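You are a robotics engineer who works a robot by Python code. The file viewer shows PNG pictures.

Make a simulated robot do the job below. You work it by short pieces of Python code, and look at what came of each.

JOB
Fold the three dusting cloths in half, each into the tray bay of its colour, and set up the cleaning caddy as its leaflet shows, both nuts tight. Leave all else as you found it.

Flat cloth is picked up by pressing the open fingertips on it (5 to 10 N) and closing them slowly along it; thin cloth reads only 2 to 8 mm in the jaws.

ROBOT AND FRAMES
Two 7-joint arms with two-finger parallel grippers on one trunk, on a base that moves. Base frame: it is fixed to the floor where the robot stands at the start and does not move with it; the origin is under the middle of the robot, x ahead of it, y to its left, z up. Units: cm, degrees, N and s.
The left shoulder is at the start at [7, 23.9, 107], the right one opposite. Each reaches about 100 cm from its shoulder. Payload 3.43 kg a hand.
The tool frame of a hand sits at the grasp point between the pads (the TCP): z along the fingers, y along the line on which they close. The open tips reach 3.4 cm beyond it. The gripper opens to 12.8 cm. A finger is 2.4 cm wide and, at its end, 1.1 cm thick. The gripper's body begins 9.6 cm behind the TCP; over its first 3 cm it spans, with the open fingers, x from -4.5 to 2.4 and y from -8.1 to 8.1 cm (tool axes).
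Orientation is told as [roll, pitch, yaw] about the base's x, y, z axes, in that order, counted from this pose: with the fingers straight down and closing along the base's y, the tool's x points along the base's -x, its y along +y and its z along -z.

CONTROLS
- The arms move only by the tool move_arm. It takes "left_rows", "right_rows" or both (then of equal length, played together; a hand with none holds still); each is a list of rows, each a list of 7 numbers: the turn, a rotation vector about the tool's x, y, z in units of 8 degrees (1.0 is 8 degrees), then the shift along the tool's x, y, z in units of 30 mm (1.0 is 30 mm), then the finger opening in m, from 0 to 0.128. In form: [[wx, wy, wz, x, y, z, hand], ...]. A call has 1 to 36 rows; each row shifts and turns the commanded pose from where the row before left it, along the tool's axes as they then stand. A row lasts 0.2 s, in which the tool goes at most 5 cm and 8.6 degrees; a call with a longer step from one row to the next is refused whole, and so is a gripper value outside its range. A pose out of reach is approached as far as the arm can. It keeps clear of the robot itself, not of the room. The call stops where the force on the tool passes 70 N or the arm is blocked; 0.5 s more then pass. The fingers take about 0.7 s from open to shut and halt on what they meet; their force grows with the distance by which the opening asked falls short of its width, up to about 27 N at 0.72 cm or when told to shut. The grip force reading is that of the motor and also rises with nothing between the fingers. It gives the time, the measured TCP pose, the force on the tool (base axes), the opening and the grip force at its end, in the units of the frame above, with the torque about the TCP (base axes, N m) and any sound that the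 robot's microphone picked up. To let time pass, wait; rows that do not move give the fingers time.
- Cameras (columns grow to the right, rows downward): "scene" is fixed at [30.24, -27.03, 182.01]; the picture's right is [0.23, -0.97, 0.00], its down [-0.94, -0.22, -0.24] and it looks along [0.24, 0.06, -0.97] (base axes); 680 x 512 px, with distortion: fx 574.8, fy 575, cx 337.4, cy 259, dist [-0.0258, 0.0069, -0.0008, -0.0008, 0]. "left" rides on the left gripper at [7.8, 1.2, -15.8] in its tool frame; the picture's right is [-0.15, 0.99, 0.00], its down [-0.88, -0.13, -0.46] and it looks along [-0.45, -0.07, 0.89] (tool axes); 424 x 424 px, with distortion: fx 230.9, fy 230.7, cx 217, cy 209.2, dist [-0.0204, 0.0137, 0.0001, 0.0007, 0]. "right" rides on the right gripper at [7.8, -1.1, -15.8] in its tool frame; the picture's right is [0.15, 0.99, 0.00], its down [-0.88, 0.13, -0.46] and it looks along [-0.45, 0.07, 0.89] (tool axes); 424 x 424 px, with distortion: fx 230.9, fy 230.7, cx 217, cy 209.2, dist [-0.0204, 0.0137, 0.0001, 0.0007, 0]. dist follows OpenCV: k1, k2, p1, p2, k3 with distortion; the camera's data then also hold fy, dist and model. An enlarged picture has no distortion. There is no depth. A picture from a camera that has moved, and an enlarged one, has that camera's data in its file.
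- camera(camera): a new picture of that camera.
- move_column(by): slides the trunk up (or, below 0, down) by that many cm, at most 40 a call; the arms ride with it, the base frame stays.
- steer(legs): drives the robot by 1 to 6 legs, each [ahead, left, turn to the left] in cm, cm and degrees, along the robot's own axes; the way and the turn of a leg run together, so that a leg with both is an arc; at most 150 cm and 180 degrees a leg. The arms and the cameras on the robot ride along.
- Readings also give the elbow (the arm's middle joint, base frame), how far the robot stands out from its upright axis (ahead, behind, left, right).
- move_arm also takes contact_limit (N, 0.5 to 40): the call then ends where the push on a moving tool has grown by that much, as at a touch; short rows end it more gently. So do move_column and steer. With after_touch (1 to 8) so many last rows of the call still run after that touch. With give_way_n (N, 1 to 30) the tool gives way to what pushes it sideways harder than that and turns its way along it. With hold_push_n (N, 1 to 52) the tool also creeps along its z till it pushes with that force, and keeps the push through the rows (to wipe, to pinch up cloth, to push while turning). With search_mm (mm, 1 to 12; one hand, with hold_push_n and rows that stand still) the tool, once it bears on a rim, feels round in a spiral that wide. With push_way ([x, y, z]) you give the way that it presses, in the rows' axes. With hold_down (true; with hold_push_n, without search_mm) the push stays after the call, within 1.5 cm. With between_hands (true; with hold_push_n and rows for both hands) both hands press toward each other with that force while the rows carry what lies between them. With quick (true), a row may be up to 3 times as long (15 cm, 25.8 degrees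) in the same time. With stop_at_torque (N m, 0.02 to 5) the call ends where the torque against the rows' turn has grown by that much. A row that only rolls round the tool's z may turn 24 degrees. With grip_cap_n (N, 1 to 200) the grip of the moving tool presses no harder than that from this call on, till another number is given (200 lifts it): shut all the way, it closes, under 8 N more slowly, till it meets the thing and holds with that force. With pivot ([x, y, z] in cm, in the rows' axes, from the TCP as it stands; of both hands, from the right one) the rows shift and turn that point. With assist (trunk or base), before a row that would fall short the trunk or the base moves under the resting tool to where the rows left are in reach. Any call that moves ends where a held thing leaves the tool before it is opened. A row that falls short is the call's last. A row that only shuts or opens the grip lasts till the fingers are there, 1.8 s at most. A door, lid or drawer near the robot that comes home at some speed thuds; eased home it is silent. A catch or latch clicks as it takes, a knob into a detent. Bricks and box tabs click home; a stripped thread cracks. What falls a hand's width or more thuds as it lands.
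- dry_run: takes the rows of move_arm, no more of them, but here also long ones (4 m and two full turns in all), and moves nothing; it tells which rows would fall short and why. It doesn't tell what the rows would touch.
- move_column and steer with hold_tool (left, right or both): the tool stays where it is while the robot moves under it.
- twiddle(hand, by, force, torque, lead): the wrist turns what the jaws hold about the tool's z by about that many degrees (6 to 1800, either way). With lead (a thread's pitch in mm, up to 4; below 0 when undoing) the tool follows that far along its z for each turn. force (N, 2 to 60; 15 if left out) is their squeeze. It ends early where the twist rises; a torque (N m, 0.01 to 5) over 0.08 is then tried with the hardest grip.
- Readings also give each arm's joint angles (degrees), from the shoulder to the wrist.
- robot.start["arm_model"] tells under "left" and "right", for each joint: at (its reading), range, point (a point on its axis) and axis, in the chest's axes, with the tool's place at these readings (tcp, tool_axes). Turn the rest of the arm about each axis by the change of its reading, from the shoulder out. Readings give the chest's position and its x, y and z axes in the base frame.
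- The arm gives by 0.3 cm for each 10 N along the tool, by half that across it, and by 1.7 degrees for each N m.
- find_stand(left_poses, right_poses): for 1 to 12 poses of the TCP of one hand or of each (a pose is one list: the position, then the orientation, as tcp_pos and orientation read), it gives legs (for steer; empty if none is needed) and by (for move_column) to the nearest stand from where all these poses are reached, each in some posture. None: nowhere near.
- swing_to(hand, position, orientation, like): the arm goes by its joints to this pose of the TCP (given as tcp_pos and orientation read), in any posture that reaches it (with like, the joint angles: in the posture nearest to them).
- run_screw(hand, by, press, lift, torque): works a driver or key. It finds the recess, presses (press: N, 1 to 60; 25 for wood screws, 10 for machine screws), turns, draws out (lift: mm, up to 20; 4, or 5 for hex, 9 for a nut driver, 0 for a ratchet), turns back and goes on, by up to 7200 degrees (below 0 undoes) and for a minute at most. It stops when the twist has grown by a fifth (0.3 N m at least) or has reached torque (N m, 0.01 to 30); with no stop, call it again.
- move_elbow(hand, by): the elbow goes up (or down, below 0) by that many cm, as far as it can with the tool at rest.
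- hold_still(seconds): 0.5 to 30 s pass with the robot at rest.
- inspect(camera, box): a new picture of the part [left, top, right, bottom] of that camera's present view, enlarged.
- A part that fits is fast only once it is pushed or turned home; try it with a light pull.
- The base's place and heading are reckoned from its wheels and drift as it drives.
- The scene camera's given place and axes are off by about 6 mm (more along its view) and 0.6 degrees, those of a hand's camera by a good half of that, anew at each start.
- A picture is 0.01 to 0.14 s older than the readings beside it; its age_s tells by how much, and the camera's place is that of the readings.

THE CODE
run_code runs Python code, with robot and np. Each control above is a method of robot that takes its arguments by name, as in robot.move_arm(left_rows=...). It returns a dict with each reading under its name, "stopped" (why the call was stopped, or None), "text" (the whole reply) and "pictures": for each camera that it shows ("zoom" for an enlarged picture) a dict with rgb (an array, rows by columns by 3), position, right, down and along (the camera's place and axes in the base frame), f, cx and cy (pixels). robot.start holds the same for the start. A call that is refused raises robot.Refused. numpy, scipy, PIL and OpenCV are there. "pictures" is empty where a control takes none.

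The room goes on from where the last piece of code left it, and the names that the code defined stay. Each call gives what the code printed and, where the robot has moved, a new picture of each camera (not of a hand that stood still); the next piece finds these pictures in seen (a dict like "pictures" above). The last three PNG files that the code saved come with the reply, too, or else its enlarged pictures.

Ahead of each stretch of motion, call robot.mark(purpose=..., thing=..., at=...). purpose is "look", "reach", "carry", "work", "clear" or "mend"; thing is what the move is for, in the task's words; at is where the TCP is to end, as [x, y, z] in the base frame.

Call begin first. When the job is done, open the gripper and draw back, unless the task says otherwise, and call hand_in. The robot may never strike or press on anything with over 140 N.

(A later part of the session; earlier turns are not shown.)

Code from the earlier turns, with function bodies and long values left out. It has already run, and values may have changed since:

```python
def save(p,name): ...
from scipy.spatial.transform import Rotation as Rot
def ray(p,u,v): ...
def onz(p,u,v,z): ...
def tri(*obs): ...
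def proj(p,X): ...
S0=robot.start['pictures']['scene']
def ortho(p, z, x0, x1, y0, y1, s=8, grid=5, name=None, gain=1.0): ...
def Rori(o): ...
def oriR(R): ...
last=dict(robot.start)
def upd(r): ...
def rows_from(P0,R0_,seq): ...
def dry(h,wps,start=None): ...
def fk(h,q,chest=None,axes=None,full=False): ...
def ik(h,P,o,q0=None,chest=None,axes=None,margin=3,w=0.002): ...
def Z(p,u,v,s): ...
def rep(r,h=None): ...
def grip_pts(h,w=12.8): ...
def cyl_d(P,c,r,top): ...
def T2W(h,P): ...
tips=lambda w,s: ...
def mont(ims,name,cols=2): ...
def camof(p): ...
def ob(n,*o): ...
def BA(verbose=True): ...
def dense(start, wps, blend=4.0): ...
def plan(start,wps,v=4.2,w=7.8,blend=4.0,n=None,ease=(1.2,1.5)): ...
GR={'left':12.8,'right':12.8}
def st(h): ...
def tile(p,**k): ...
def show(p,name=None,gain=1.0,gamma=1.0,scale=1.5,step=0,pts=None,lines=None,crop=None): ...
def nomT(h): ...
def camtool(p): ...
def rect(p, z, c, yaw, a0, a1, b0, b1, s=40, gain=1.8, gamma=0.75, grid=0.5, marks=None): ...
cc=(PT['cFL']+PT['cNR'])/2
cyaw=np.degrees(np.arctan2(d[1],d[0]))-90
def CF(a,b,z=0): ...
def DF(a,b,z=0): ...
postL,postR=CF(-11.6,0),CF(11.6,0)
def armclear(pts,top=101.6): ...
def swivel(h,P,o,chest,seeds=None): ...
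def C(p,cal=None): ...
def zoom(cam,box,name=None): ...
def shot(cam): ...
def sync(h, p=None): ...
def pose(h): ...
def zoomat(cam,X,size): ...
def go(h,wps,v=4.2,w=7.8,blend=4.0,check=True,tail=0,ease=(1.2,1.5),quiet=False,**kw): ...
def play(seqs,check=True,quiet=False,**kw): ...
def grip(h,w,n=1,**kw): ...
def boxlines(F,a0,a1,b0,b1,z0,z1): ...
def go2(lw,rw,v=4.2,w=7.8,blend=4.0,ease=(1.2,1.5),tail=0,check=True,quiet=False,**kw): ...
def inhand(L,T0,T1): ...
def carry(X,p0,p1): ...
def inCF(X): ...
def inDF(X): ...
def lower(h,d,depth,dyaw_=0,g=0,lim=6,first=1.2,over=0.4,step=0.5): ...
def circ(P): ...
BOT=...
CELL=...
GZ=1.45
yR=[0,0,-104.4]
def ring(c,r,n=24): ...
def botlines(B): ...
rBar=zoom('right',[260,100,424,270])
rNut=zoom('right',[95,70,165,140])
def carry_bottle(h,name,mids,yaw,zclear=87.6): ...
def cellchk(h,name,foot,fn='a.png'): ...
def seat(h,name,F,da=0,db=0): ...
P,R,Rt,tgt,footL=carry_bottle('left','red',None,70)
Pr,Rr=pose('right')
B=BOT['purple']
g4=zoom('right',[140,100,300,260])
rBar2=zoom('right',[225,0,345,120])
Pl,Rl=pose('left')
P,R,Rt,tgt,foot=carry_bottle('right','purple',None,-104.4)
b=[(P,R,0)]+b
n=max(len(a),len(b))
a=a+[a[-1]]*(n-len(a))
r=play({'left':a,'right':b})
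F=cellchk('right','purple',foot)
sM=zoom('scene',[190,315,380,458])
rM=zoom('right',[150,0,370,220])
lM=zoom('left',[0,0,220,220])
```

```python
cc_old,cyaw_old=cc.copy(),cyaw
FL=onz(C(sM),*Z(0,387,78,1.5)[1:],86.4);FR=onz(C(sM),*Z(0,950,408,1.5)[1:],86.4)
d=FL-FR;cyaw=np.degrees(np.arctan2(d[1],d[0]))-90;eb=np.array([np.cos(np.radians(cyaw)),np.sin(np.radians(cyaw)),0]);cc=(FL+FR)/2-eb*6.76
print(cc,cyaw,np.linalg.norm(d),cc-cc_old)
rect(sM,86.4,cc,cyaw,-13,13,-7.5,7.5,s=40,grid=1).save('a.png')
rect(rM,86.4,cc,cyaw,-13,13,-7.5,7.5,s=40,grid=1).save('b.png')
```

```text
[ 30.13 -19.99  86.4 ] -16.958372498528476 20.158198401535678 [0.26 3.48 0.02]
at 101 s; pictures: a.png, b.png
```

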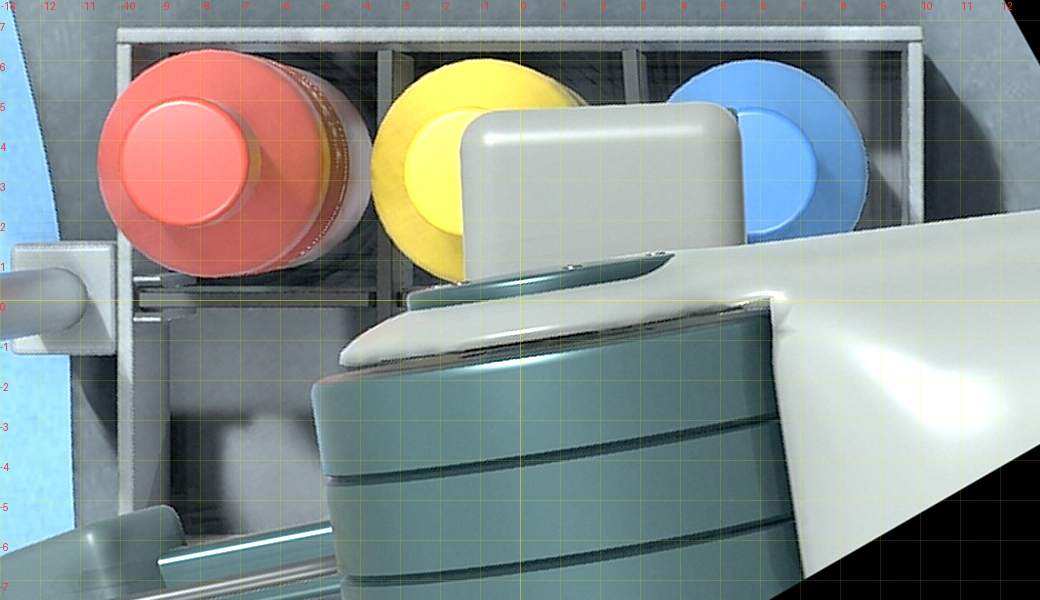

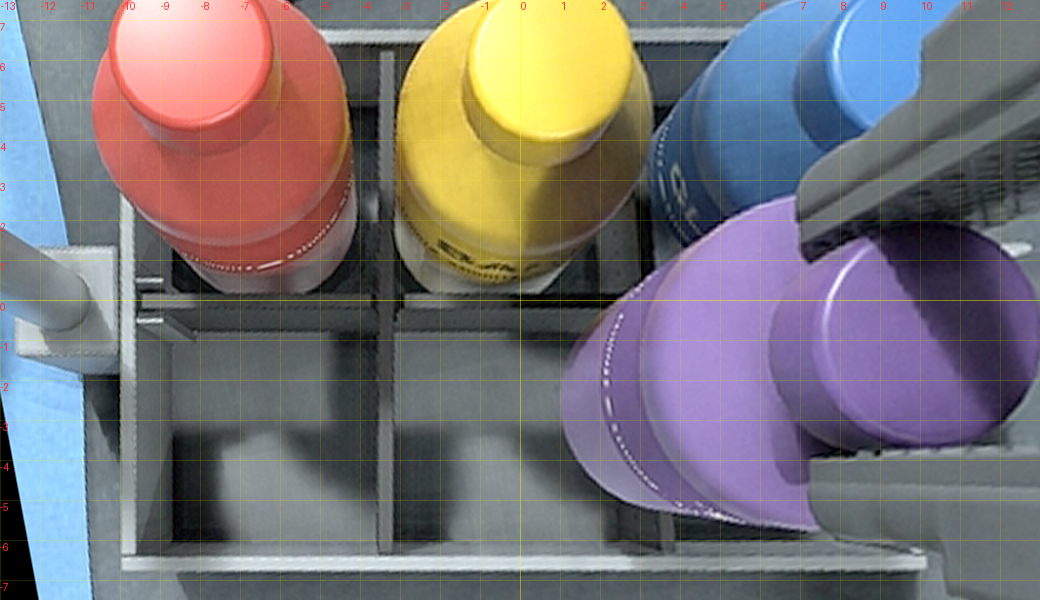

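```python
cc=cc+eb*0.04
postL,postR=CF(-11.6,0),CF(11.6,0)
def grip_pts(h,w=12.8):
    pts=[]
    for s in(-1,1):
        for z,t in[(3.4,1.1),(2.2,1.2),(1,1.3),(0.5,1.9),(-1,2.1),(-3,2.4),(-5,2.6),(-7,2.7),(-9.6,2.7)]:
            for x in(-1.2,0,1.2): pts+=[[x,s*w/2,z],[x,s*(w/2+t/2),z],[x,s*(w/2+t),z]]
    Y=max(6.4,w/2+1.7)
    for x in np.linspace(-4.5,2.4,7):
        for y in np.linspace(-Y,Y,13):
            for z in(-9.6,-12.6): pts.append([x,y,z])
    cy=1.2 if h=='left' else -1.1
    for dx in(-2,0,2.2):
        for dy in(-2,0,2):pts.append([7.8+dx,cy+dy,-14.0])
    return np.array(pts)
OBST={'postL':lambda:(postL,.75,101.6),'postR':lambda:(postR,.75,101.6)}
def pathclear(h,seq):
    out={k:99 for k in OBST};prev=(*pose(h),GR[h])
    for s in seq:
        for t in(.25,.5,.75,1):
            p=prev[0]+(s[0]-prev[0])*t;R=prev[1]@Rot.from_rotvec(Rot.from_matrix(prev[1].T@s[1]).as_rotvec()*t).as_matrix()
            w=max(prev[2],s[2],last[h+'_grip_width'] if s[2]==0 else 0)
            G=grip_pts(h,w)@R.T+p
            for k,f in OBST.items():out[k]=min(out[k],cyl_d(G,*f()))
        prev=s
    return {k:round(float(v),1) for k,v in out.items()}
_play=play
def play(seqs,check=True,quiet=False,minclear=1.5,**kw):
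    if check and minclear is not None:
        for h,s in seqs.items():
            c=pathclear(h,s)
            if min(c.values())<6:print(h,'path clearance',c)
            if min(c.values())<minclear: raise RuntimeError('path too near')
    return _play(seqs,check,quiet,**kw)
CELL.update(purple=(0.0,-3.29),brown=(6.68,-3.29),green=(-6.62,-3.29))
P,R=pose('right');Rt=Rot.from_euler('z',-2,degrees=True).as_matrix()@R
tgt=CF(*CELL['purple'],87.4)-Rt@foot
robot.mark(purpose='carry',thing='purple bottle',at=list(tgt-[0,0,6.75]))
r=go('right',[(tgt,Rt,0)],v=2.0)
F=cellchk('right','purple',foot)
```

```text
right rows 4 t=102.1 stop=None pos [ 26.9  -19.31 103.73] ori [   0.08    0.25 -106.34] err [-0.07 -0.06  0.04]
   F [-0.6, -0.6, -3.2] T [-0.03, 0.01, 0.0] w 2.93 gf 26.9 elbow [20.65, -52.69, 127.89] q [121.1, 46.3, -97.1, 133.9, -64.1, 86.5, 11.9] clr 22.1
foot in caddy frame [ 0.06 -3.27 87.44] cell (0.0, -3.29)
at 102 s; pictures: scene, right, a.png
```

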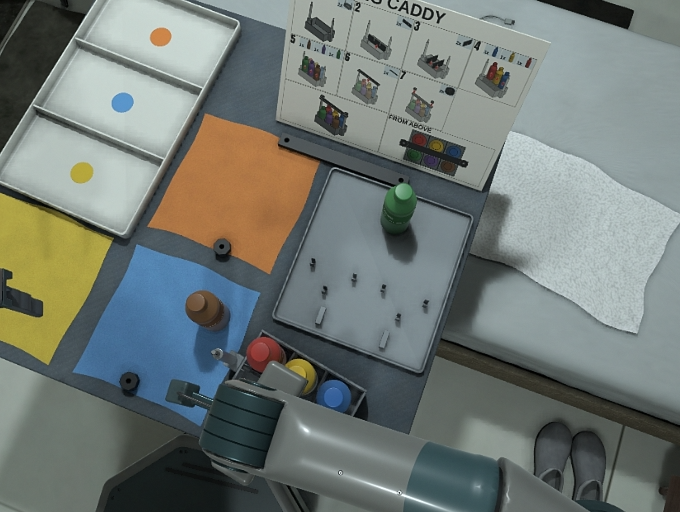

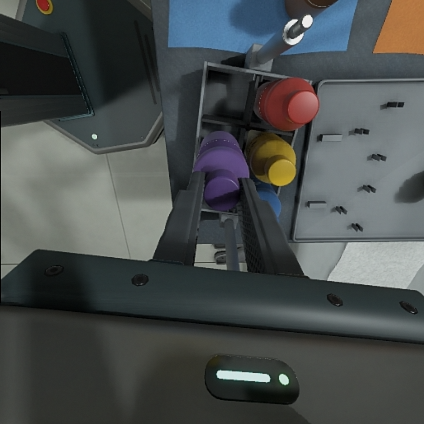

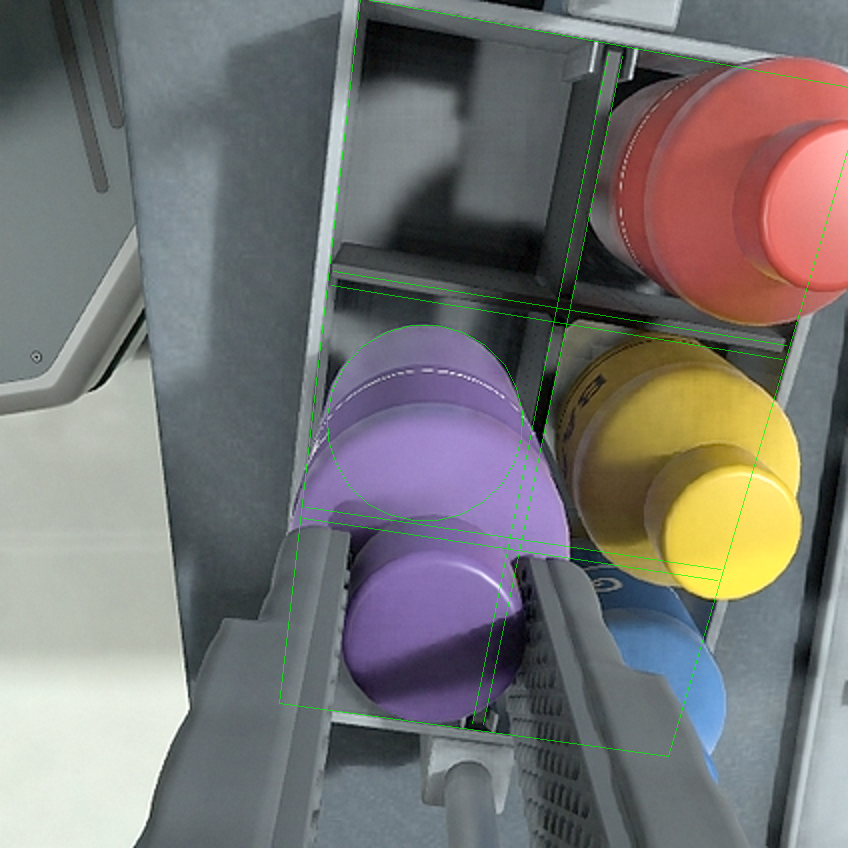

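```python
seat('right','purple',F)
B=BOT['green']
robot.mark(purpose='reach',thing='green bottle',at=list(B+[0,0,GZ]))
P,R=pose('right')
r=go('right',[(P+[0,0,6.5],R,4.6,2.5),(B+[0,0,7],yR,5.0,3.5),(B+[0,0,GZ],yR,4.8)],v=4.2,ease=(1.2,2.5))
g4=zoom('right',[140,100,300,260]);show(g4,'a.png',gain=1.5,gamma=.8,scale=2,lines=botlines(B))
rBar3=zoom('right',[230,0,400,170]);rBar4=zoom('right',[230,100,400,270])
sM=zoom('scene',[200,320,380,455]);rect(sM,86.4,cc,cyaw,-13,13,-7.5,7.5,s=40,grid=1).save('b.png')
```

```text
right rows 20 t=106.6 stop=stopped in row 20 (right hand): the force on the tool changed by as much as was asked; the commanded pose now lies on the row's line, as far along as the tool got pos [ 26.86 -19.24  97.13] ori [   0.12    0.33 -106.41] err [-0.03  0.01  0.56]
   F [-0.2, 0.3, -0.2] T [0.03, 0.04, 0.02] w 2.93 gf 27.0 elbow [22.5, -52.67, 124.55] q [114.4, 46.3, -101.2, 137.9, -74.0, 82.1, 15.4] clr 16.2
   {'stopped in row 20 (right hand)': "the force on the tool changed by as much as was asked; the commanded pose now lies on the row's line, as far along as the tool got"}
went down 6.601142718304416 of 6.785459477571067
right rows 14 t=110.7 stop=None pos [ 65.52 -30.3   96.55] ori [  -0.28   -0.08 -104.43] err [ 0.11 -0.02 -0.1 ]
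   F [0.7, 0.1, -0.1] T [0.0, 0.04, -0.01] w 4.9 gf 0.0 elbow [32.7, -39.66, 118.75] q [101.2, 25.8, -101.7, 48.4, -78.0, 91.7, -53.9] clr 11.8
at 111 s; pictures: scene, right, a.png, b.png
```

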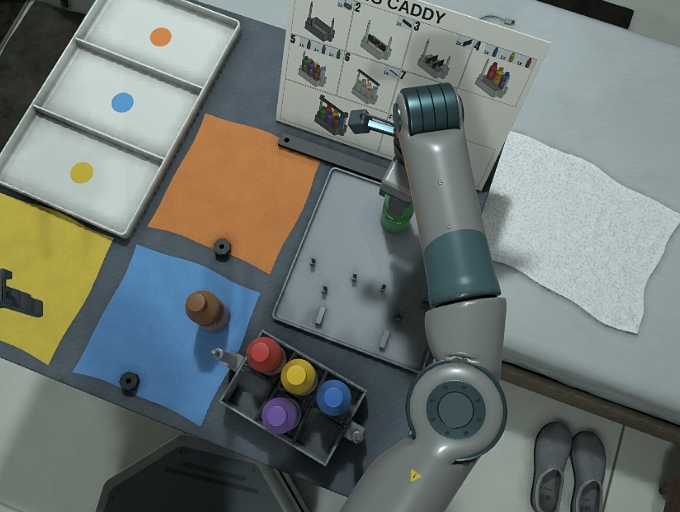

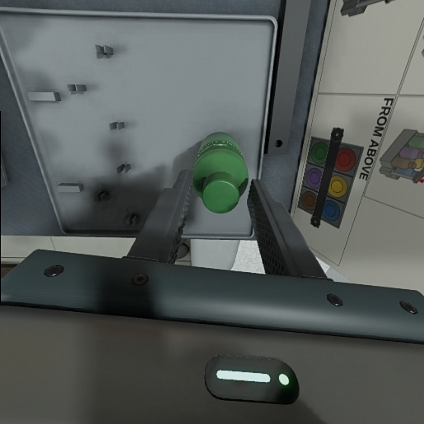

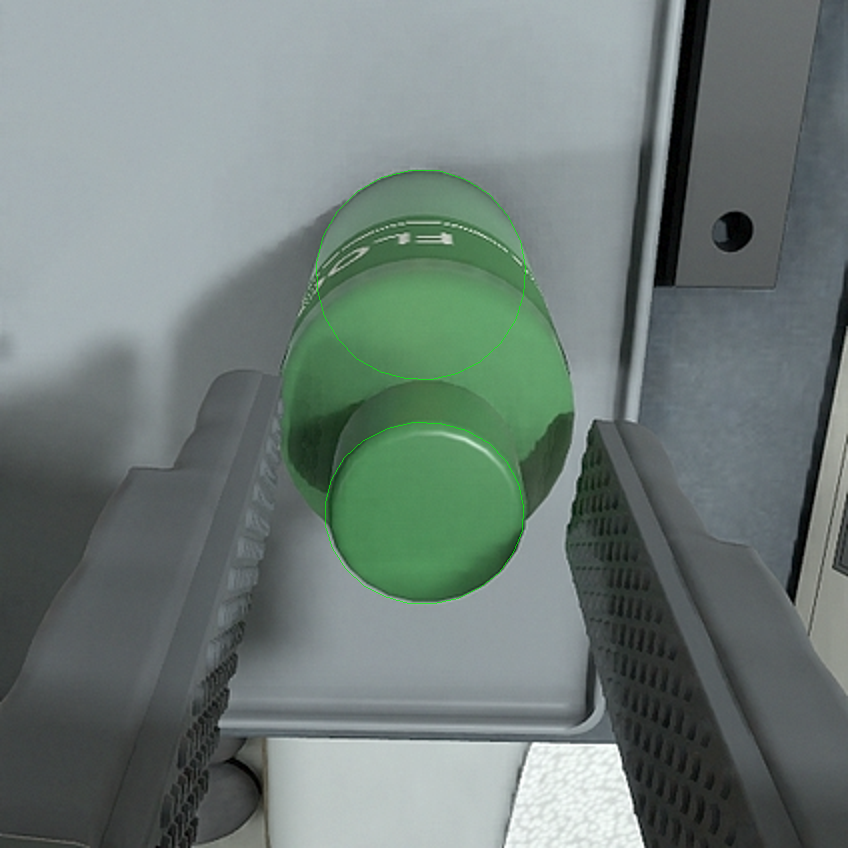

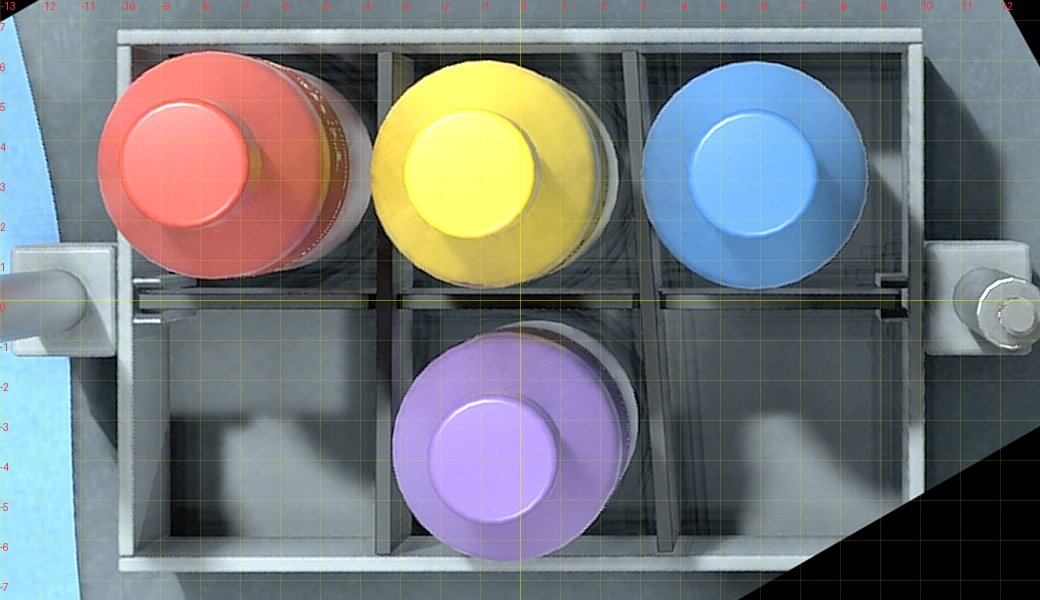

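```python
P,R,Rt,tgt,foot=carry_bottle('right','green',None,-106.9)
via=CF(-1,16,113.5)
r=go('right',[(P+[0,0,5],R,0,3),(via,Rt,0,6),(tgt+[0,0,10],Rt,0,1.5),(tgt,Rt,0)],v=3.8,ease=(1.5,2.5))
F=cellchk('right','green',foot)
```

```text
grip 2.95 26.9
right path clearance {'postL': 3.2, 'postR': 16.2}
right rows 18 t=115.3 stop=None pos [ 28.68 -12.69 103.5 ] ori [  -0.12   -0.26 -106.65] err [-0.28  0.1  -0.41]
   F [0.1, -0.1, -2.0] T [-0.02, -0.05, 0.0] w 2.9 gf 27.1 elbow [25.28, -46.36, 130.08] q [120.3, 35.3, -97.9, 128.4, -64.5, 83.2, 16.5] clr 21.2
foot in caddy frame [-6.6  -3.52 87.19] cell (-6.62, -3.29)
at 115 s; pictures: scene, right, a.png
```

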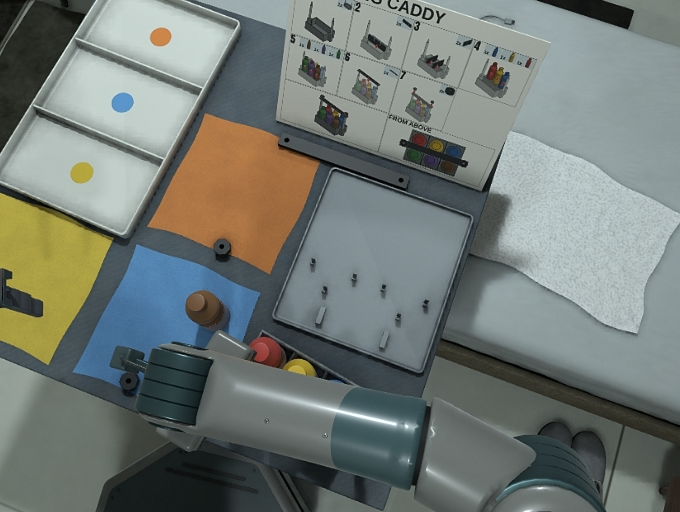

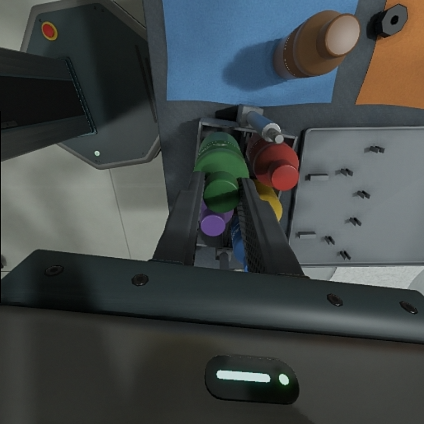

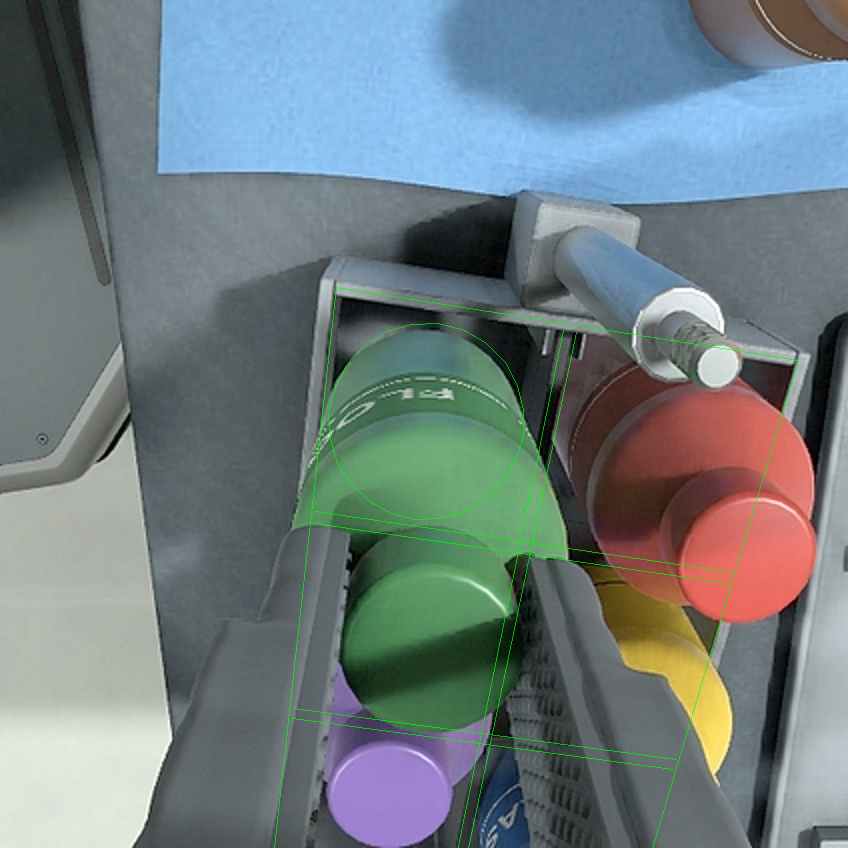

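```python
rPL=zoom('right',[235,95,305,165]);show(rPL,'b.png',gain=1.3,scale=2,pts=[CF(-11.6,0,z) for z in(98.7,101.55)])
sBar=zoom('scene',[268,110,418,200])
seat('right','green',F,da=0.03)
B=BOT['brown']
robot.mark(purpose='reach',thing='brown bottle',at=list(B+[0,0,GZ]))
P,R=pose('right')
r=go('right',[(P+[0,0,12],R,4.6,3),(B+[0,0,14],yR,5.0,3.5),(B+[0,0,GZ],yR,4.8)],v=4.0,ease=(1.2,2.5))
g4=zoom('right',[140,100,300,260]);show(g4,'a.png',gain=1.5,gamma=.8,scale=2,lines=botlines(B))
```

```text
right path clearance {'postL': 3.1, 'postR': 13.7}
right rows 20 t=120.0 stop=stopped in row 20 (right hand): the force on the tool changed by as much as was asked; the commanded pose now lies on the row's line, as far along as the tool got pos [ 28.96 -12.66  97.12] ori [  -0.13   -0.26 -106.65] err [0.06 0.11 0.54]
   F [-1.3, -1.0, 0.4] T [-0.04, -0.04, 0.0] w 2.9 gf 27.5 elbow [27.22, -45.96, 126.38] q [114.5, 35.0, -102.1, 131.7, -73.4, 79.0, 19.6] clr 15.5
   {'stopped in row 20 (right hand)': "the force on the tool changed by as much as was asked; the commanded pose now lies on the row's line, as far along as the tool got"}
went down 6.381136511037425 of 6.543850134297273
right path clearance {'postL': 2.9, 'postR': 14.2}
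right rows 12 t=124.0 stop=None pos [40.64 -2.91 96.27] ori [  -0.08    0.32 -104.62] err [ 0.17 -0.29 -0.13]
   F [-0.3, 0.7, -0.6] T [0.0, 0.01, 0.01] w 4.84 gf 0.1 elbow [32.22, -35.64, 125.22] q [109.7, 20.0, -102.7, 105.6, -73.7, 79.5, 6.8] clr 15.5
at 124 s; pictures: scene, right, b.png, a.png
```

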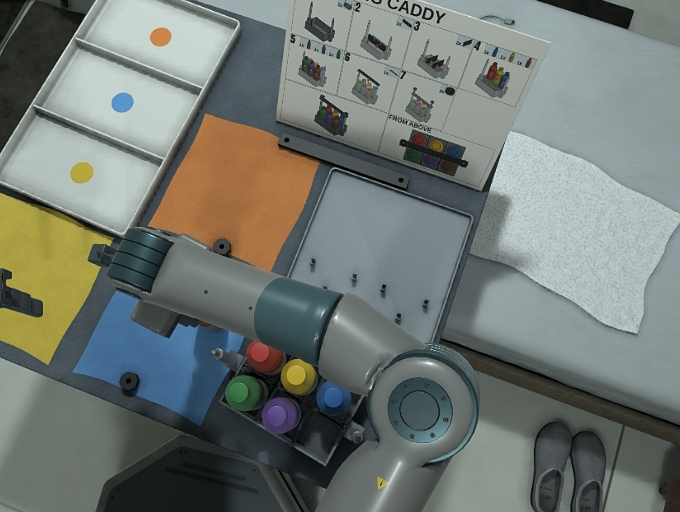

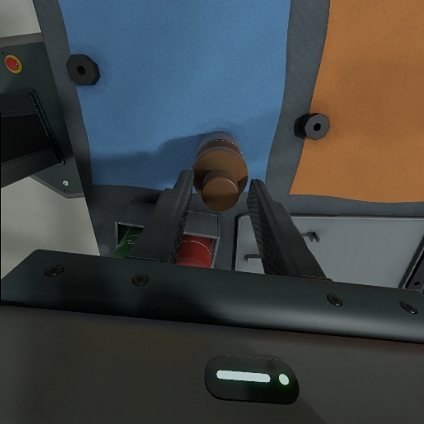

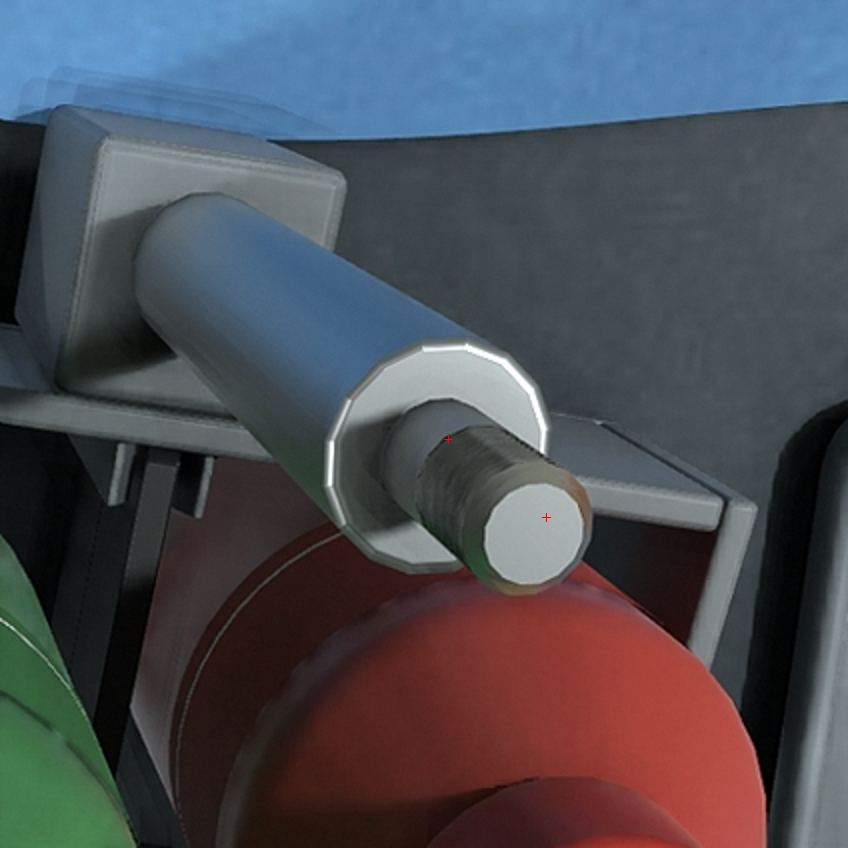

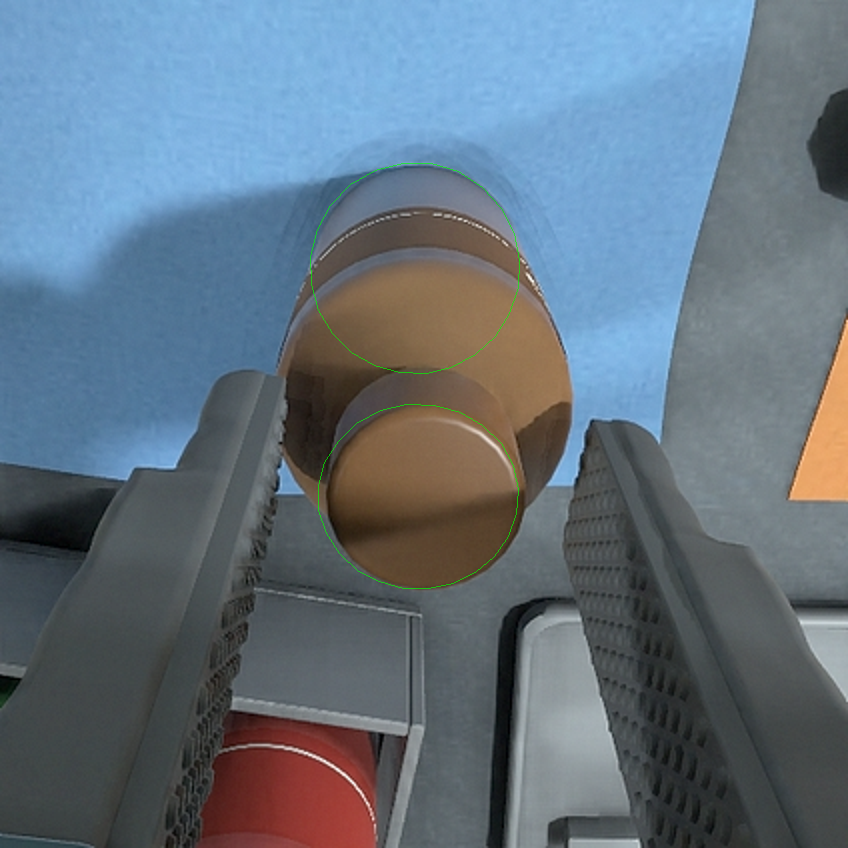

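```python
rNutA=zoom('right',[50,35,120,105]);rNutB=zoom('right',[280,90,350,160])
P,R,Rt,tgt,foot=carry_bottle('right','brown',None,-106.9)
wp=[(P+[1.5,-2.5,16],R,0,5),(CF(-2.5,7,114.2),Rt,0,4),(tgt+[0,0,10],Rt,0,1.5),(tgt,Rt,0)]
seq=plan(st('right'),wp,v=3.8)
Fs=np.array([p+R_@foot for p,R_,g in seq]);print(inCF(Fs).round(1))
for c in(postL,postR): print(np.hypot(*(Fs-c)[:,:2].T).min()-2.7-.75)
r=go('right',wp,v=3.8,ease=(1.5,2.5))
F=cellchk('right','brown',foot)
```

```text
grip 2.95 27.3
[[-19.5   5.1  81.6]
 [-19.    5.6  85.1]
 [-18.6   6.1  88.7]
 [-18.1   6.6  92.2]
 [-16.4   7.   95.3]
 [-13.1   7.1  96.7]
 [ -9.5   7.   97.2]
 [ -6.    7.   97.7]
 [ -2.5   5.9  98. ]
 [  0.2   3.7  97.9]
 [  2.7   1.   97.8]
 [  5.1  -1.6  97.7]
 [  6.7  -3.3  95.7]
 [  6.7  -3.3  92.1]
 [  6.7  -3.3  88.8]
 [  6.7  -3.3  87.6]]
3.773393516971611
2.4686569422462714
right path clearance {'postL': 5.1, 'postR': 2.7}
right rows 16 t=128.8 stop=None pos [ 25.03 -25.66 103.7 ] ori [   0.23   -0.04 -106.73] err [ 0.02  0.1  -0.  ]
   F [0.5, 0.4, -1.9] T [-0.05, -0.03, -0.01] w 2.94 gf 26.9 elbow [15.11, -57.9, 125.84] q [123.1, 56.8, -98.1, 137.3, -63.7, 90.4, 6.1] clr 21.5
foot in caddy frame [ 6.67 -3.17 87.6 ] cell (6.68, -3.29)
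at 129 s; pictures: scene, right, a.png
```

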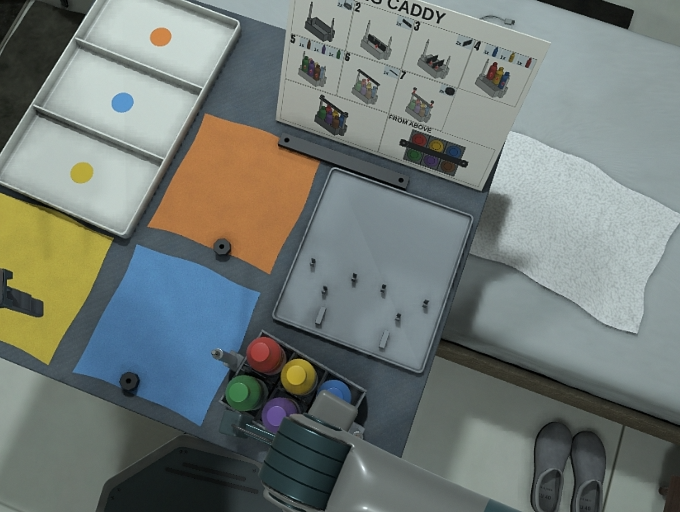

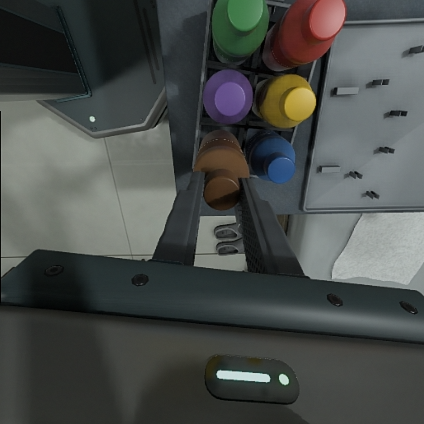

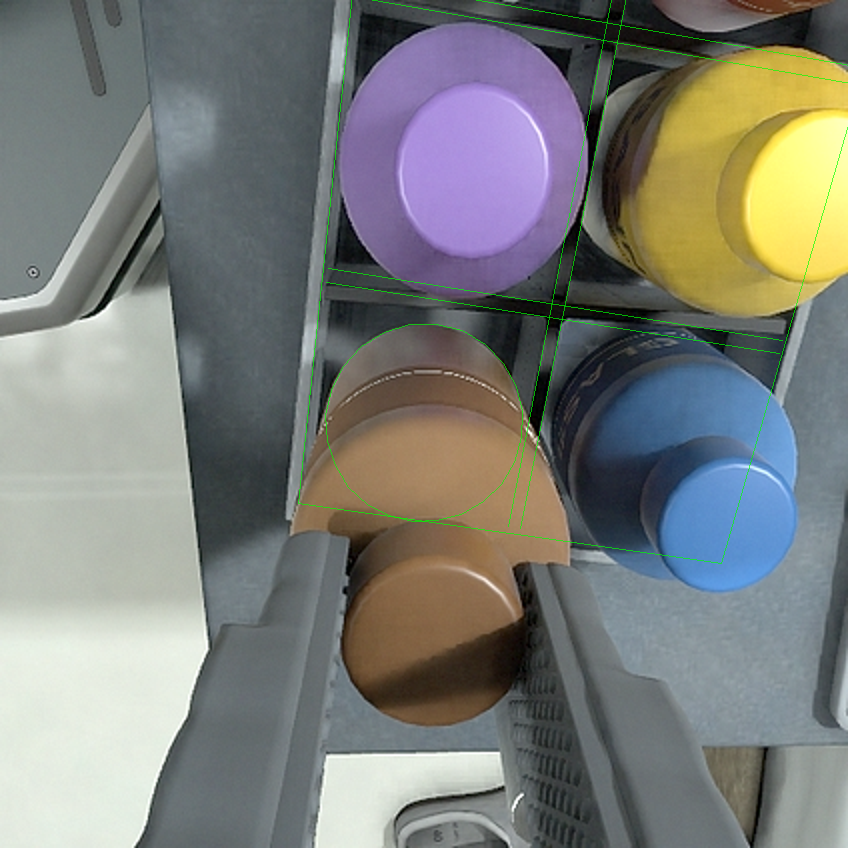

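```python
P,R=pose('right');ea=CF(1,0)-CF(0,0);ebb=CF(0,1)-CF(0,0)
d0=0.08*ea-0.17*ebb
seq=[(P+d0*k+ea*s+[0,0,-z],R,0) for k,s,z in[(.6,0,.1),(1,0,.35),(1,0,.7),(1,0,1.1),(1,0,1.6),(1,0,2.1),(1,0,2.6),(1,0,3.1),(1,0,3.6),(1,0,4.1),(1,-.1,4.6),(1,-.22,5.0),(1,-.34,5.4),(1,-.46,5.8),(1,-.55,6.1),(1,-.58,6.35),(1,-.55,6.55),(1,-.5,6.7),(1,-.5,6.85),(1,-.5,7.0),(1,-.5,7.15),(1,-.5,7.3),(1,-.5,7.45)]]
r=play({'right':seq},contact_limit=6);print(P[2]-pose('right')[0][2])
p=zoom('right',[130,20,330,220]);show(p,'a.png',gain=1.8,gamma=.75,scale=2)
show(sBar,'b.png',gain=1.5,gamma=.8,scale=1.5,step=50)
mont([show(x,gain=1.8,gamma=.75,scale=1.2,step=50) for x in(rBar,rBar2,rBar3,rBar4)],'c.png')
```

```text
right path clearance {'postL': 11.6, 'postR': 2.7}
right rows 23 t=133.8 stop=stopped in row 22 (right hand): the force on the tool changed by as much as was asked; the commanded pose now lies on the row's line, as far along as the tool got pos [ 25.   -25.05  97.13] ori [  -0.09    0.41 -106.79] err [0.   0.15 0.88]
   F [-0.1, 0.3, -0.5] T [0.04, 0.0, -0.01] w 2.93 gf 27.4 elbow [17.12, -58.15, 122.69] q [115.7, 56.9, -101.9, 141.5, -73.8, 85.1, 9.3] clr 15.3
   {'stopped in row 22 (right hand)': "the force on the tool changed by as much as was asked; the commanded pose now lies on the row's line, as far along as the tool got"}
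6.565332854623648
at 134 s; pictures: scene, right, a.png, b.png, c.png
```

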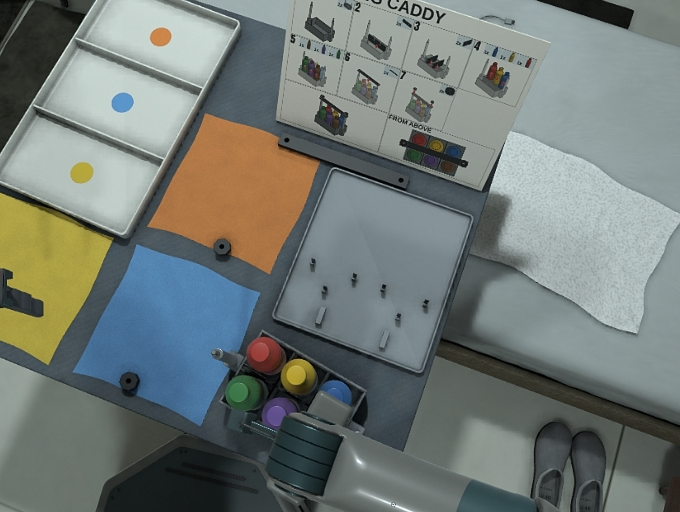

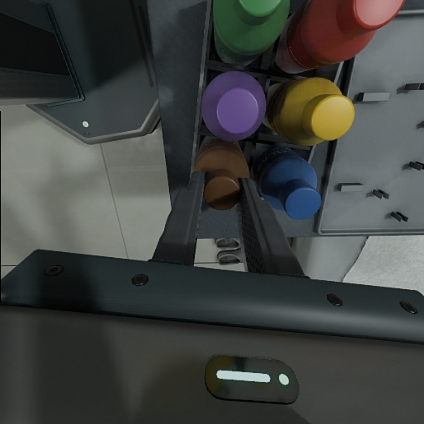

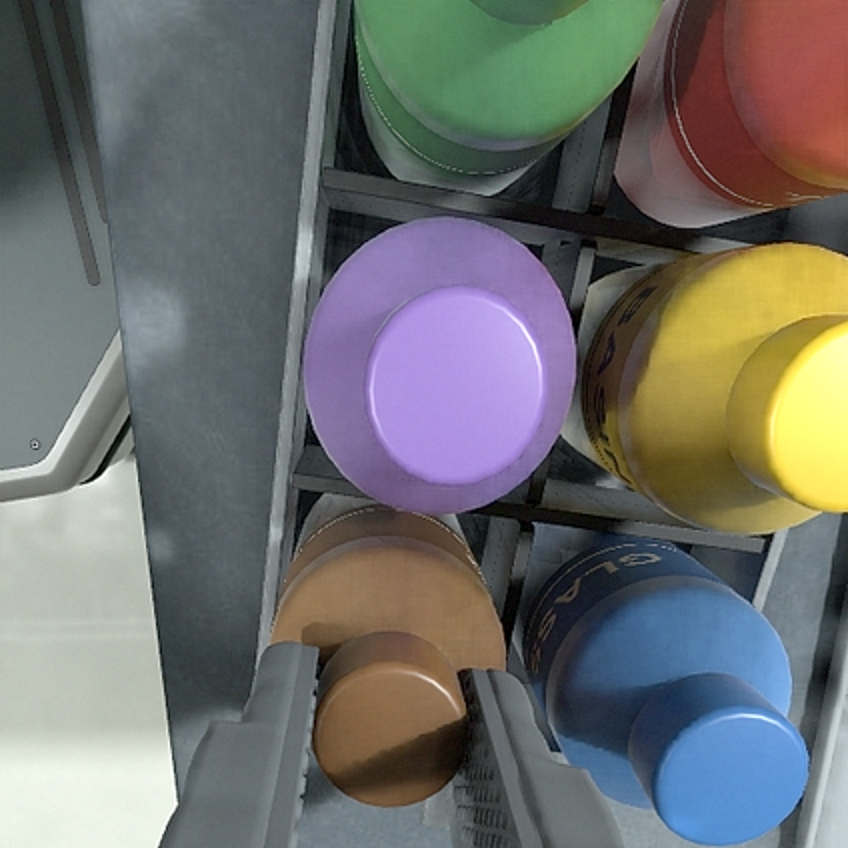

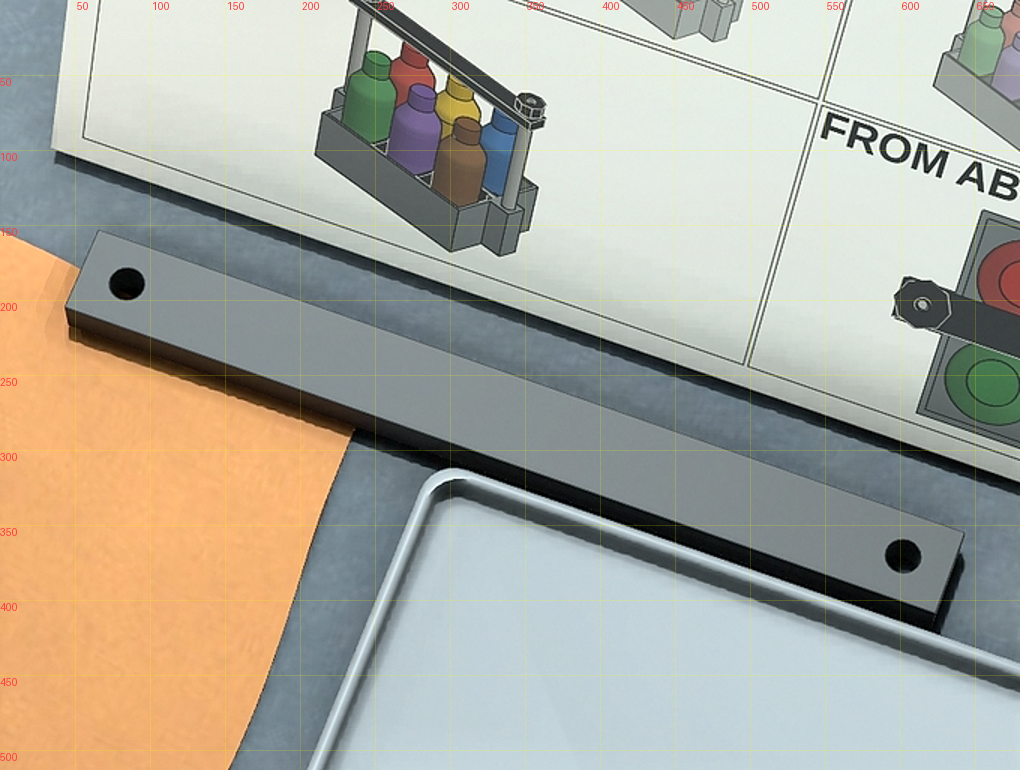

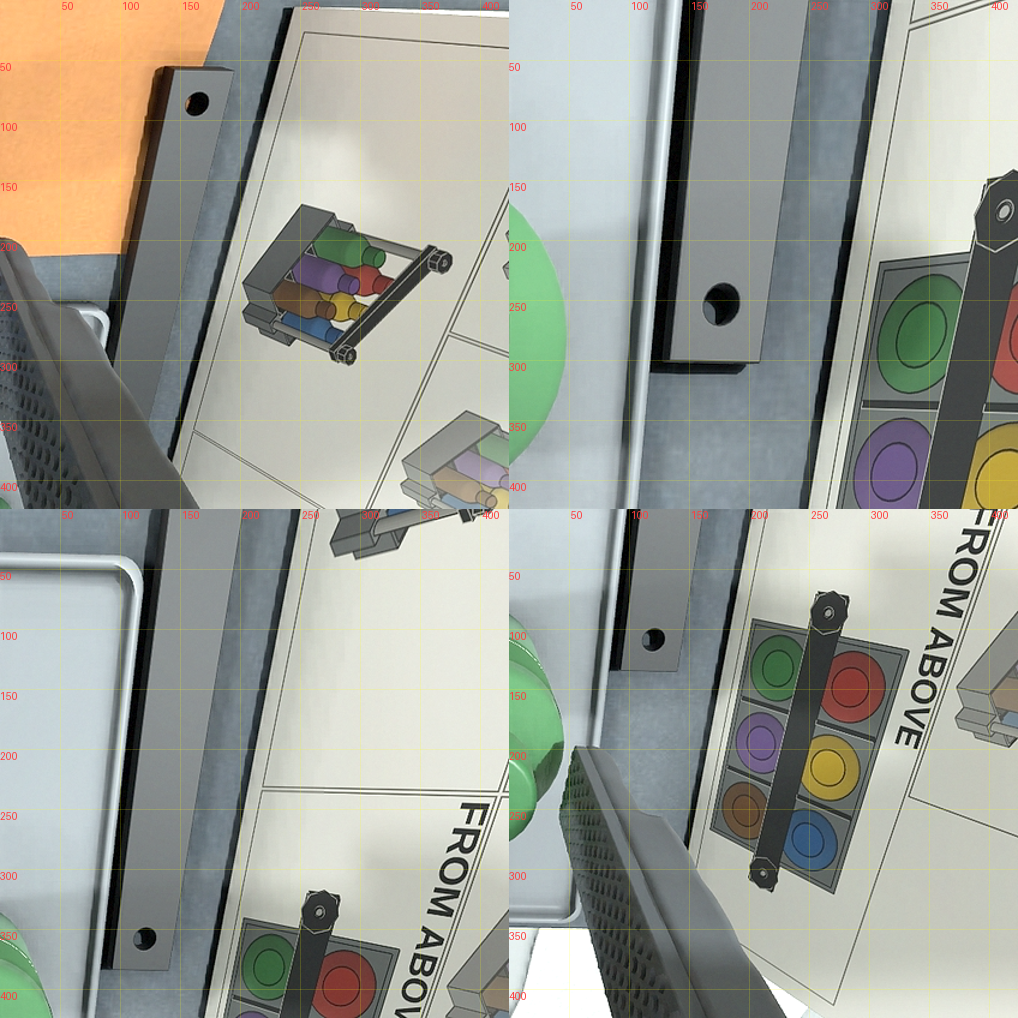

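```python
def CZ(p,u,v,s,ox=0,oy=0): return (C(p),)+Z(0,u-ox,v-oy,s)[1:]
hL=tri(CZ(sBar,126.5,283.5,1.5),CZ(rBar,196.5,103.5,1.2));hR=tri(CZ(sBar,903,556,1.5),CZ(rBar2,721,304,1.2,509),CZ(rBar3,145,938,1.2,0,509),CZ(rBar4,653,639,1.2,509,509))
print(hL,hR,np.linalg.norm(hL[0]-hR[0]))
print('corner near L',tri(CZ(sBar,65,306,1.5),CZ(rBar,174,67,1.2)),'far L',tri(CZ(sBar,99,230,1.5),CZ(rBar,233,70,1.2)))
print('corner near R',tri(CZ(sBar,934,614,1.5),CZ(rBar2,671,362,1.2,509)),'far R',tri(CZ(sBar,965,533,1.5),CZ(rBar2,760,362,1.2,509)))
print('leaflet bottom left',tri(CZ(sBar,52,148,1.5),CZ(rBar,293,8,1.2)))
print('leaflet T',tri(CZ(sBar,818,101,1.5),CZ(rBar,450,333,1.2)))
print('leaflet T2',tri(CZ(sBar,746,366,1.5),CZ(rBar,193,432,1.2),CZ(rBar3,263,789,1.2,0,509)))
print('leaflet nut',tri(CZ(sBar,923,304,1.5),CZ(rBar3,320,912,1.2,0,509),CZ(rBar4,828,612,1.2,509,509)))
bc=(hL[0]+hR[0])/2;d=hL[0]-hR[0];byaw=np.degrees(np.arctan2(d[1],d[0]))-90;print(bc,byaw)
mont([rect(sBar,bc[2],bc,byaw,-14,14,-4,5,s=36,grid=1),rect(rBar3,bc[2],bc,byaw,-14,14,-4,5,s=36,grid=1),rect(rBar,bc[2],bc,byaw,-14,14,-4,5,s=36,grid=1)],'a.png',cols=1)
print('leaflet top corner',onz(C(S0),551,43,108))
```

```text
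(array([76.31, -6.83, 81.22]), [0.05, 0.05]) (array([ 73.25, -29.83,  81.04]), [0.06, 0.04, 0.02, 0.03]) 23.205700604130403
corner near L (array([75.32, -5.26, 81.01]), [0.07, 0.07]) far L (array([77.79, -5.64, 81.08]), [0.07, 0.07])
corner near R (array([ 71.82, -31.07,  81.01]), [0.04, 0.04]) far R (array([ 74.23, -31.39,  81.37]), [0.0, 0.0])
leaflet bottom left (array([80.31, -3.54, 80.37]), [0.08, 0.08])
leaflet T (array([ 92.24, -23.57,  75.45]), [2.52, 2.52])
leaflet T2 (array([ 77.83, -24.41,  81.23]), [0.02, 0.0, 0.02])
leaflet nut (array([ 79.37, -28.84,  84.02]), [0.06, 0.02, 0.06])
[ 74.78 -18.33  81.13] -7.564993927126295
leaflet top corner [ 88.42 -46.71 108.  ]
at 134 s; pictures: a.png
```

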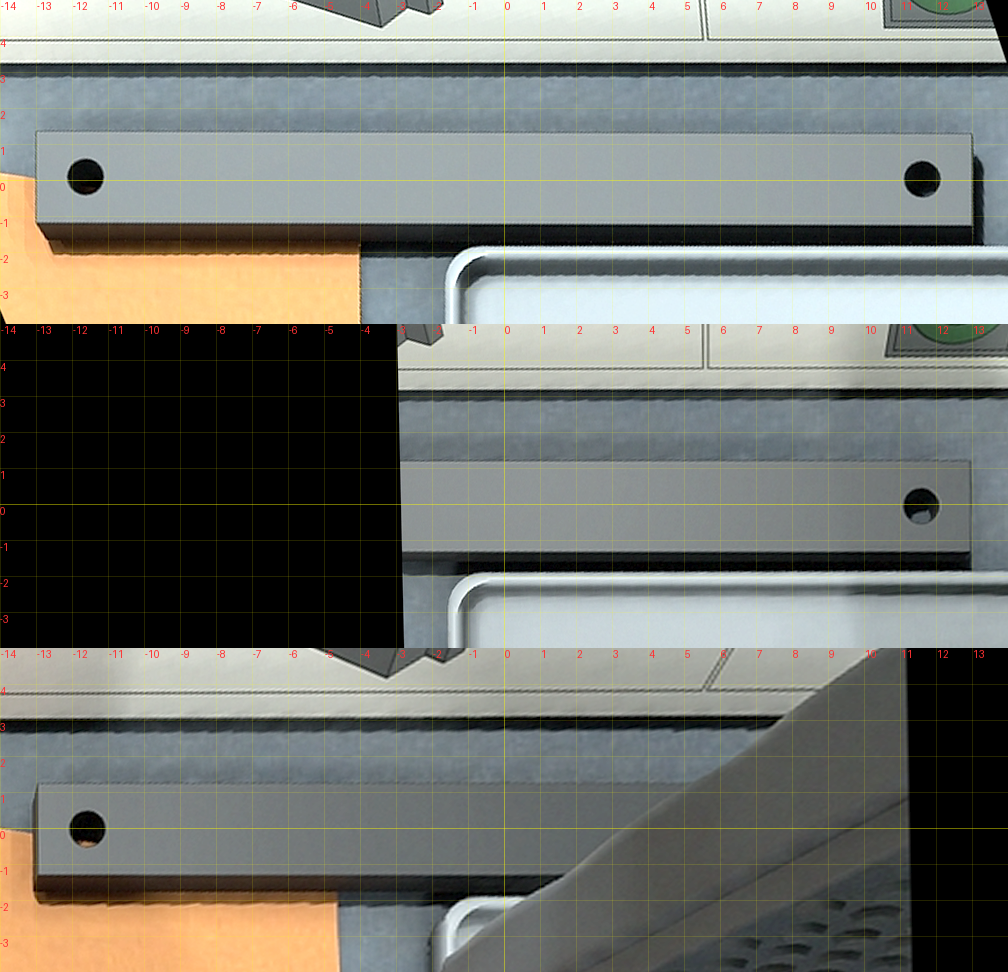

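```python
sNa=zoom('scene',[95,357,165,410]);sNb=zoom('scene',[188,221,258,274]);lNa=zoom('left',[95,45,165,115])
mont([show(sNa,gain=2.5,gamma=.7,scale=1,crop=(130,50,550,470)),show(rNutA,gain=2.5,gamma=.7,scale=1),show(lNa,gain=2,gamma=.7,scale=1),show(sNb,gain=2,gamma=.7,scale=1,crop=(130,50,550,470)),show(rNutB,gain=2,gamma=.7,scale=1),show(rNut,gain=2,gamma=.7,scale=1)],'a.png',cols=3)
```

```text
at 134 s; pictures: a.png
```

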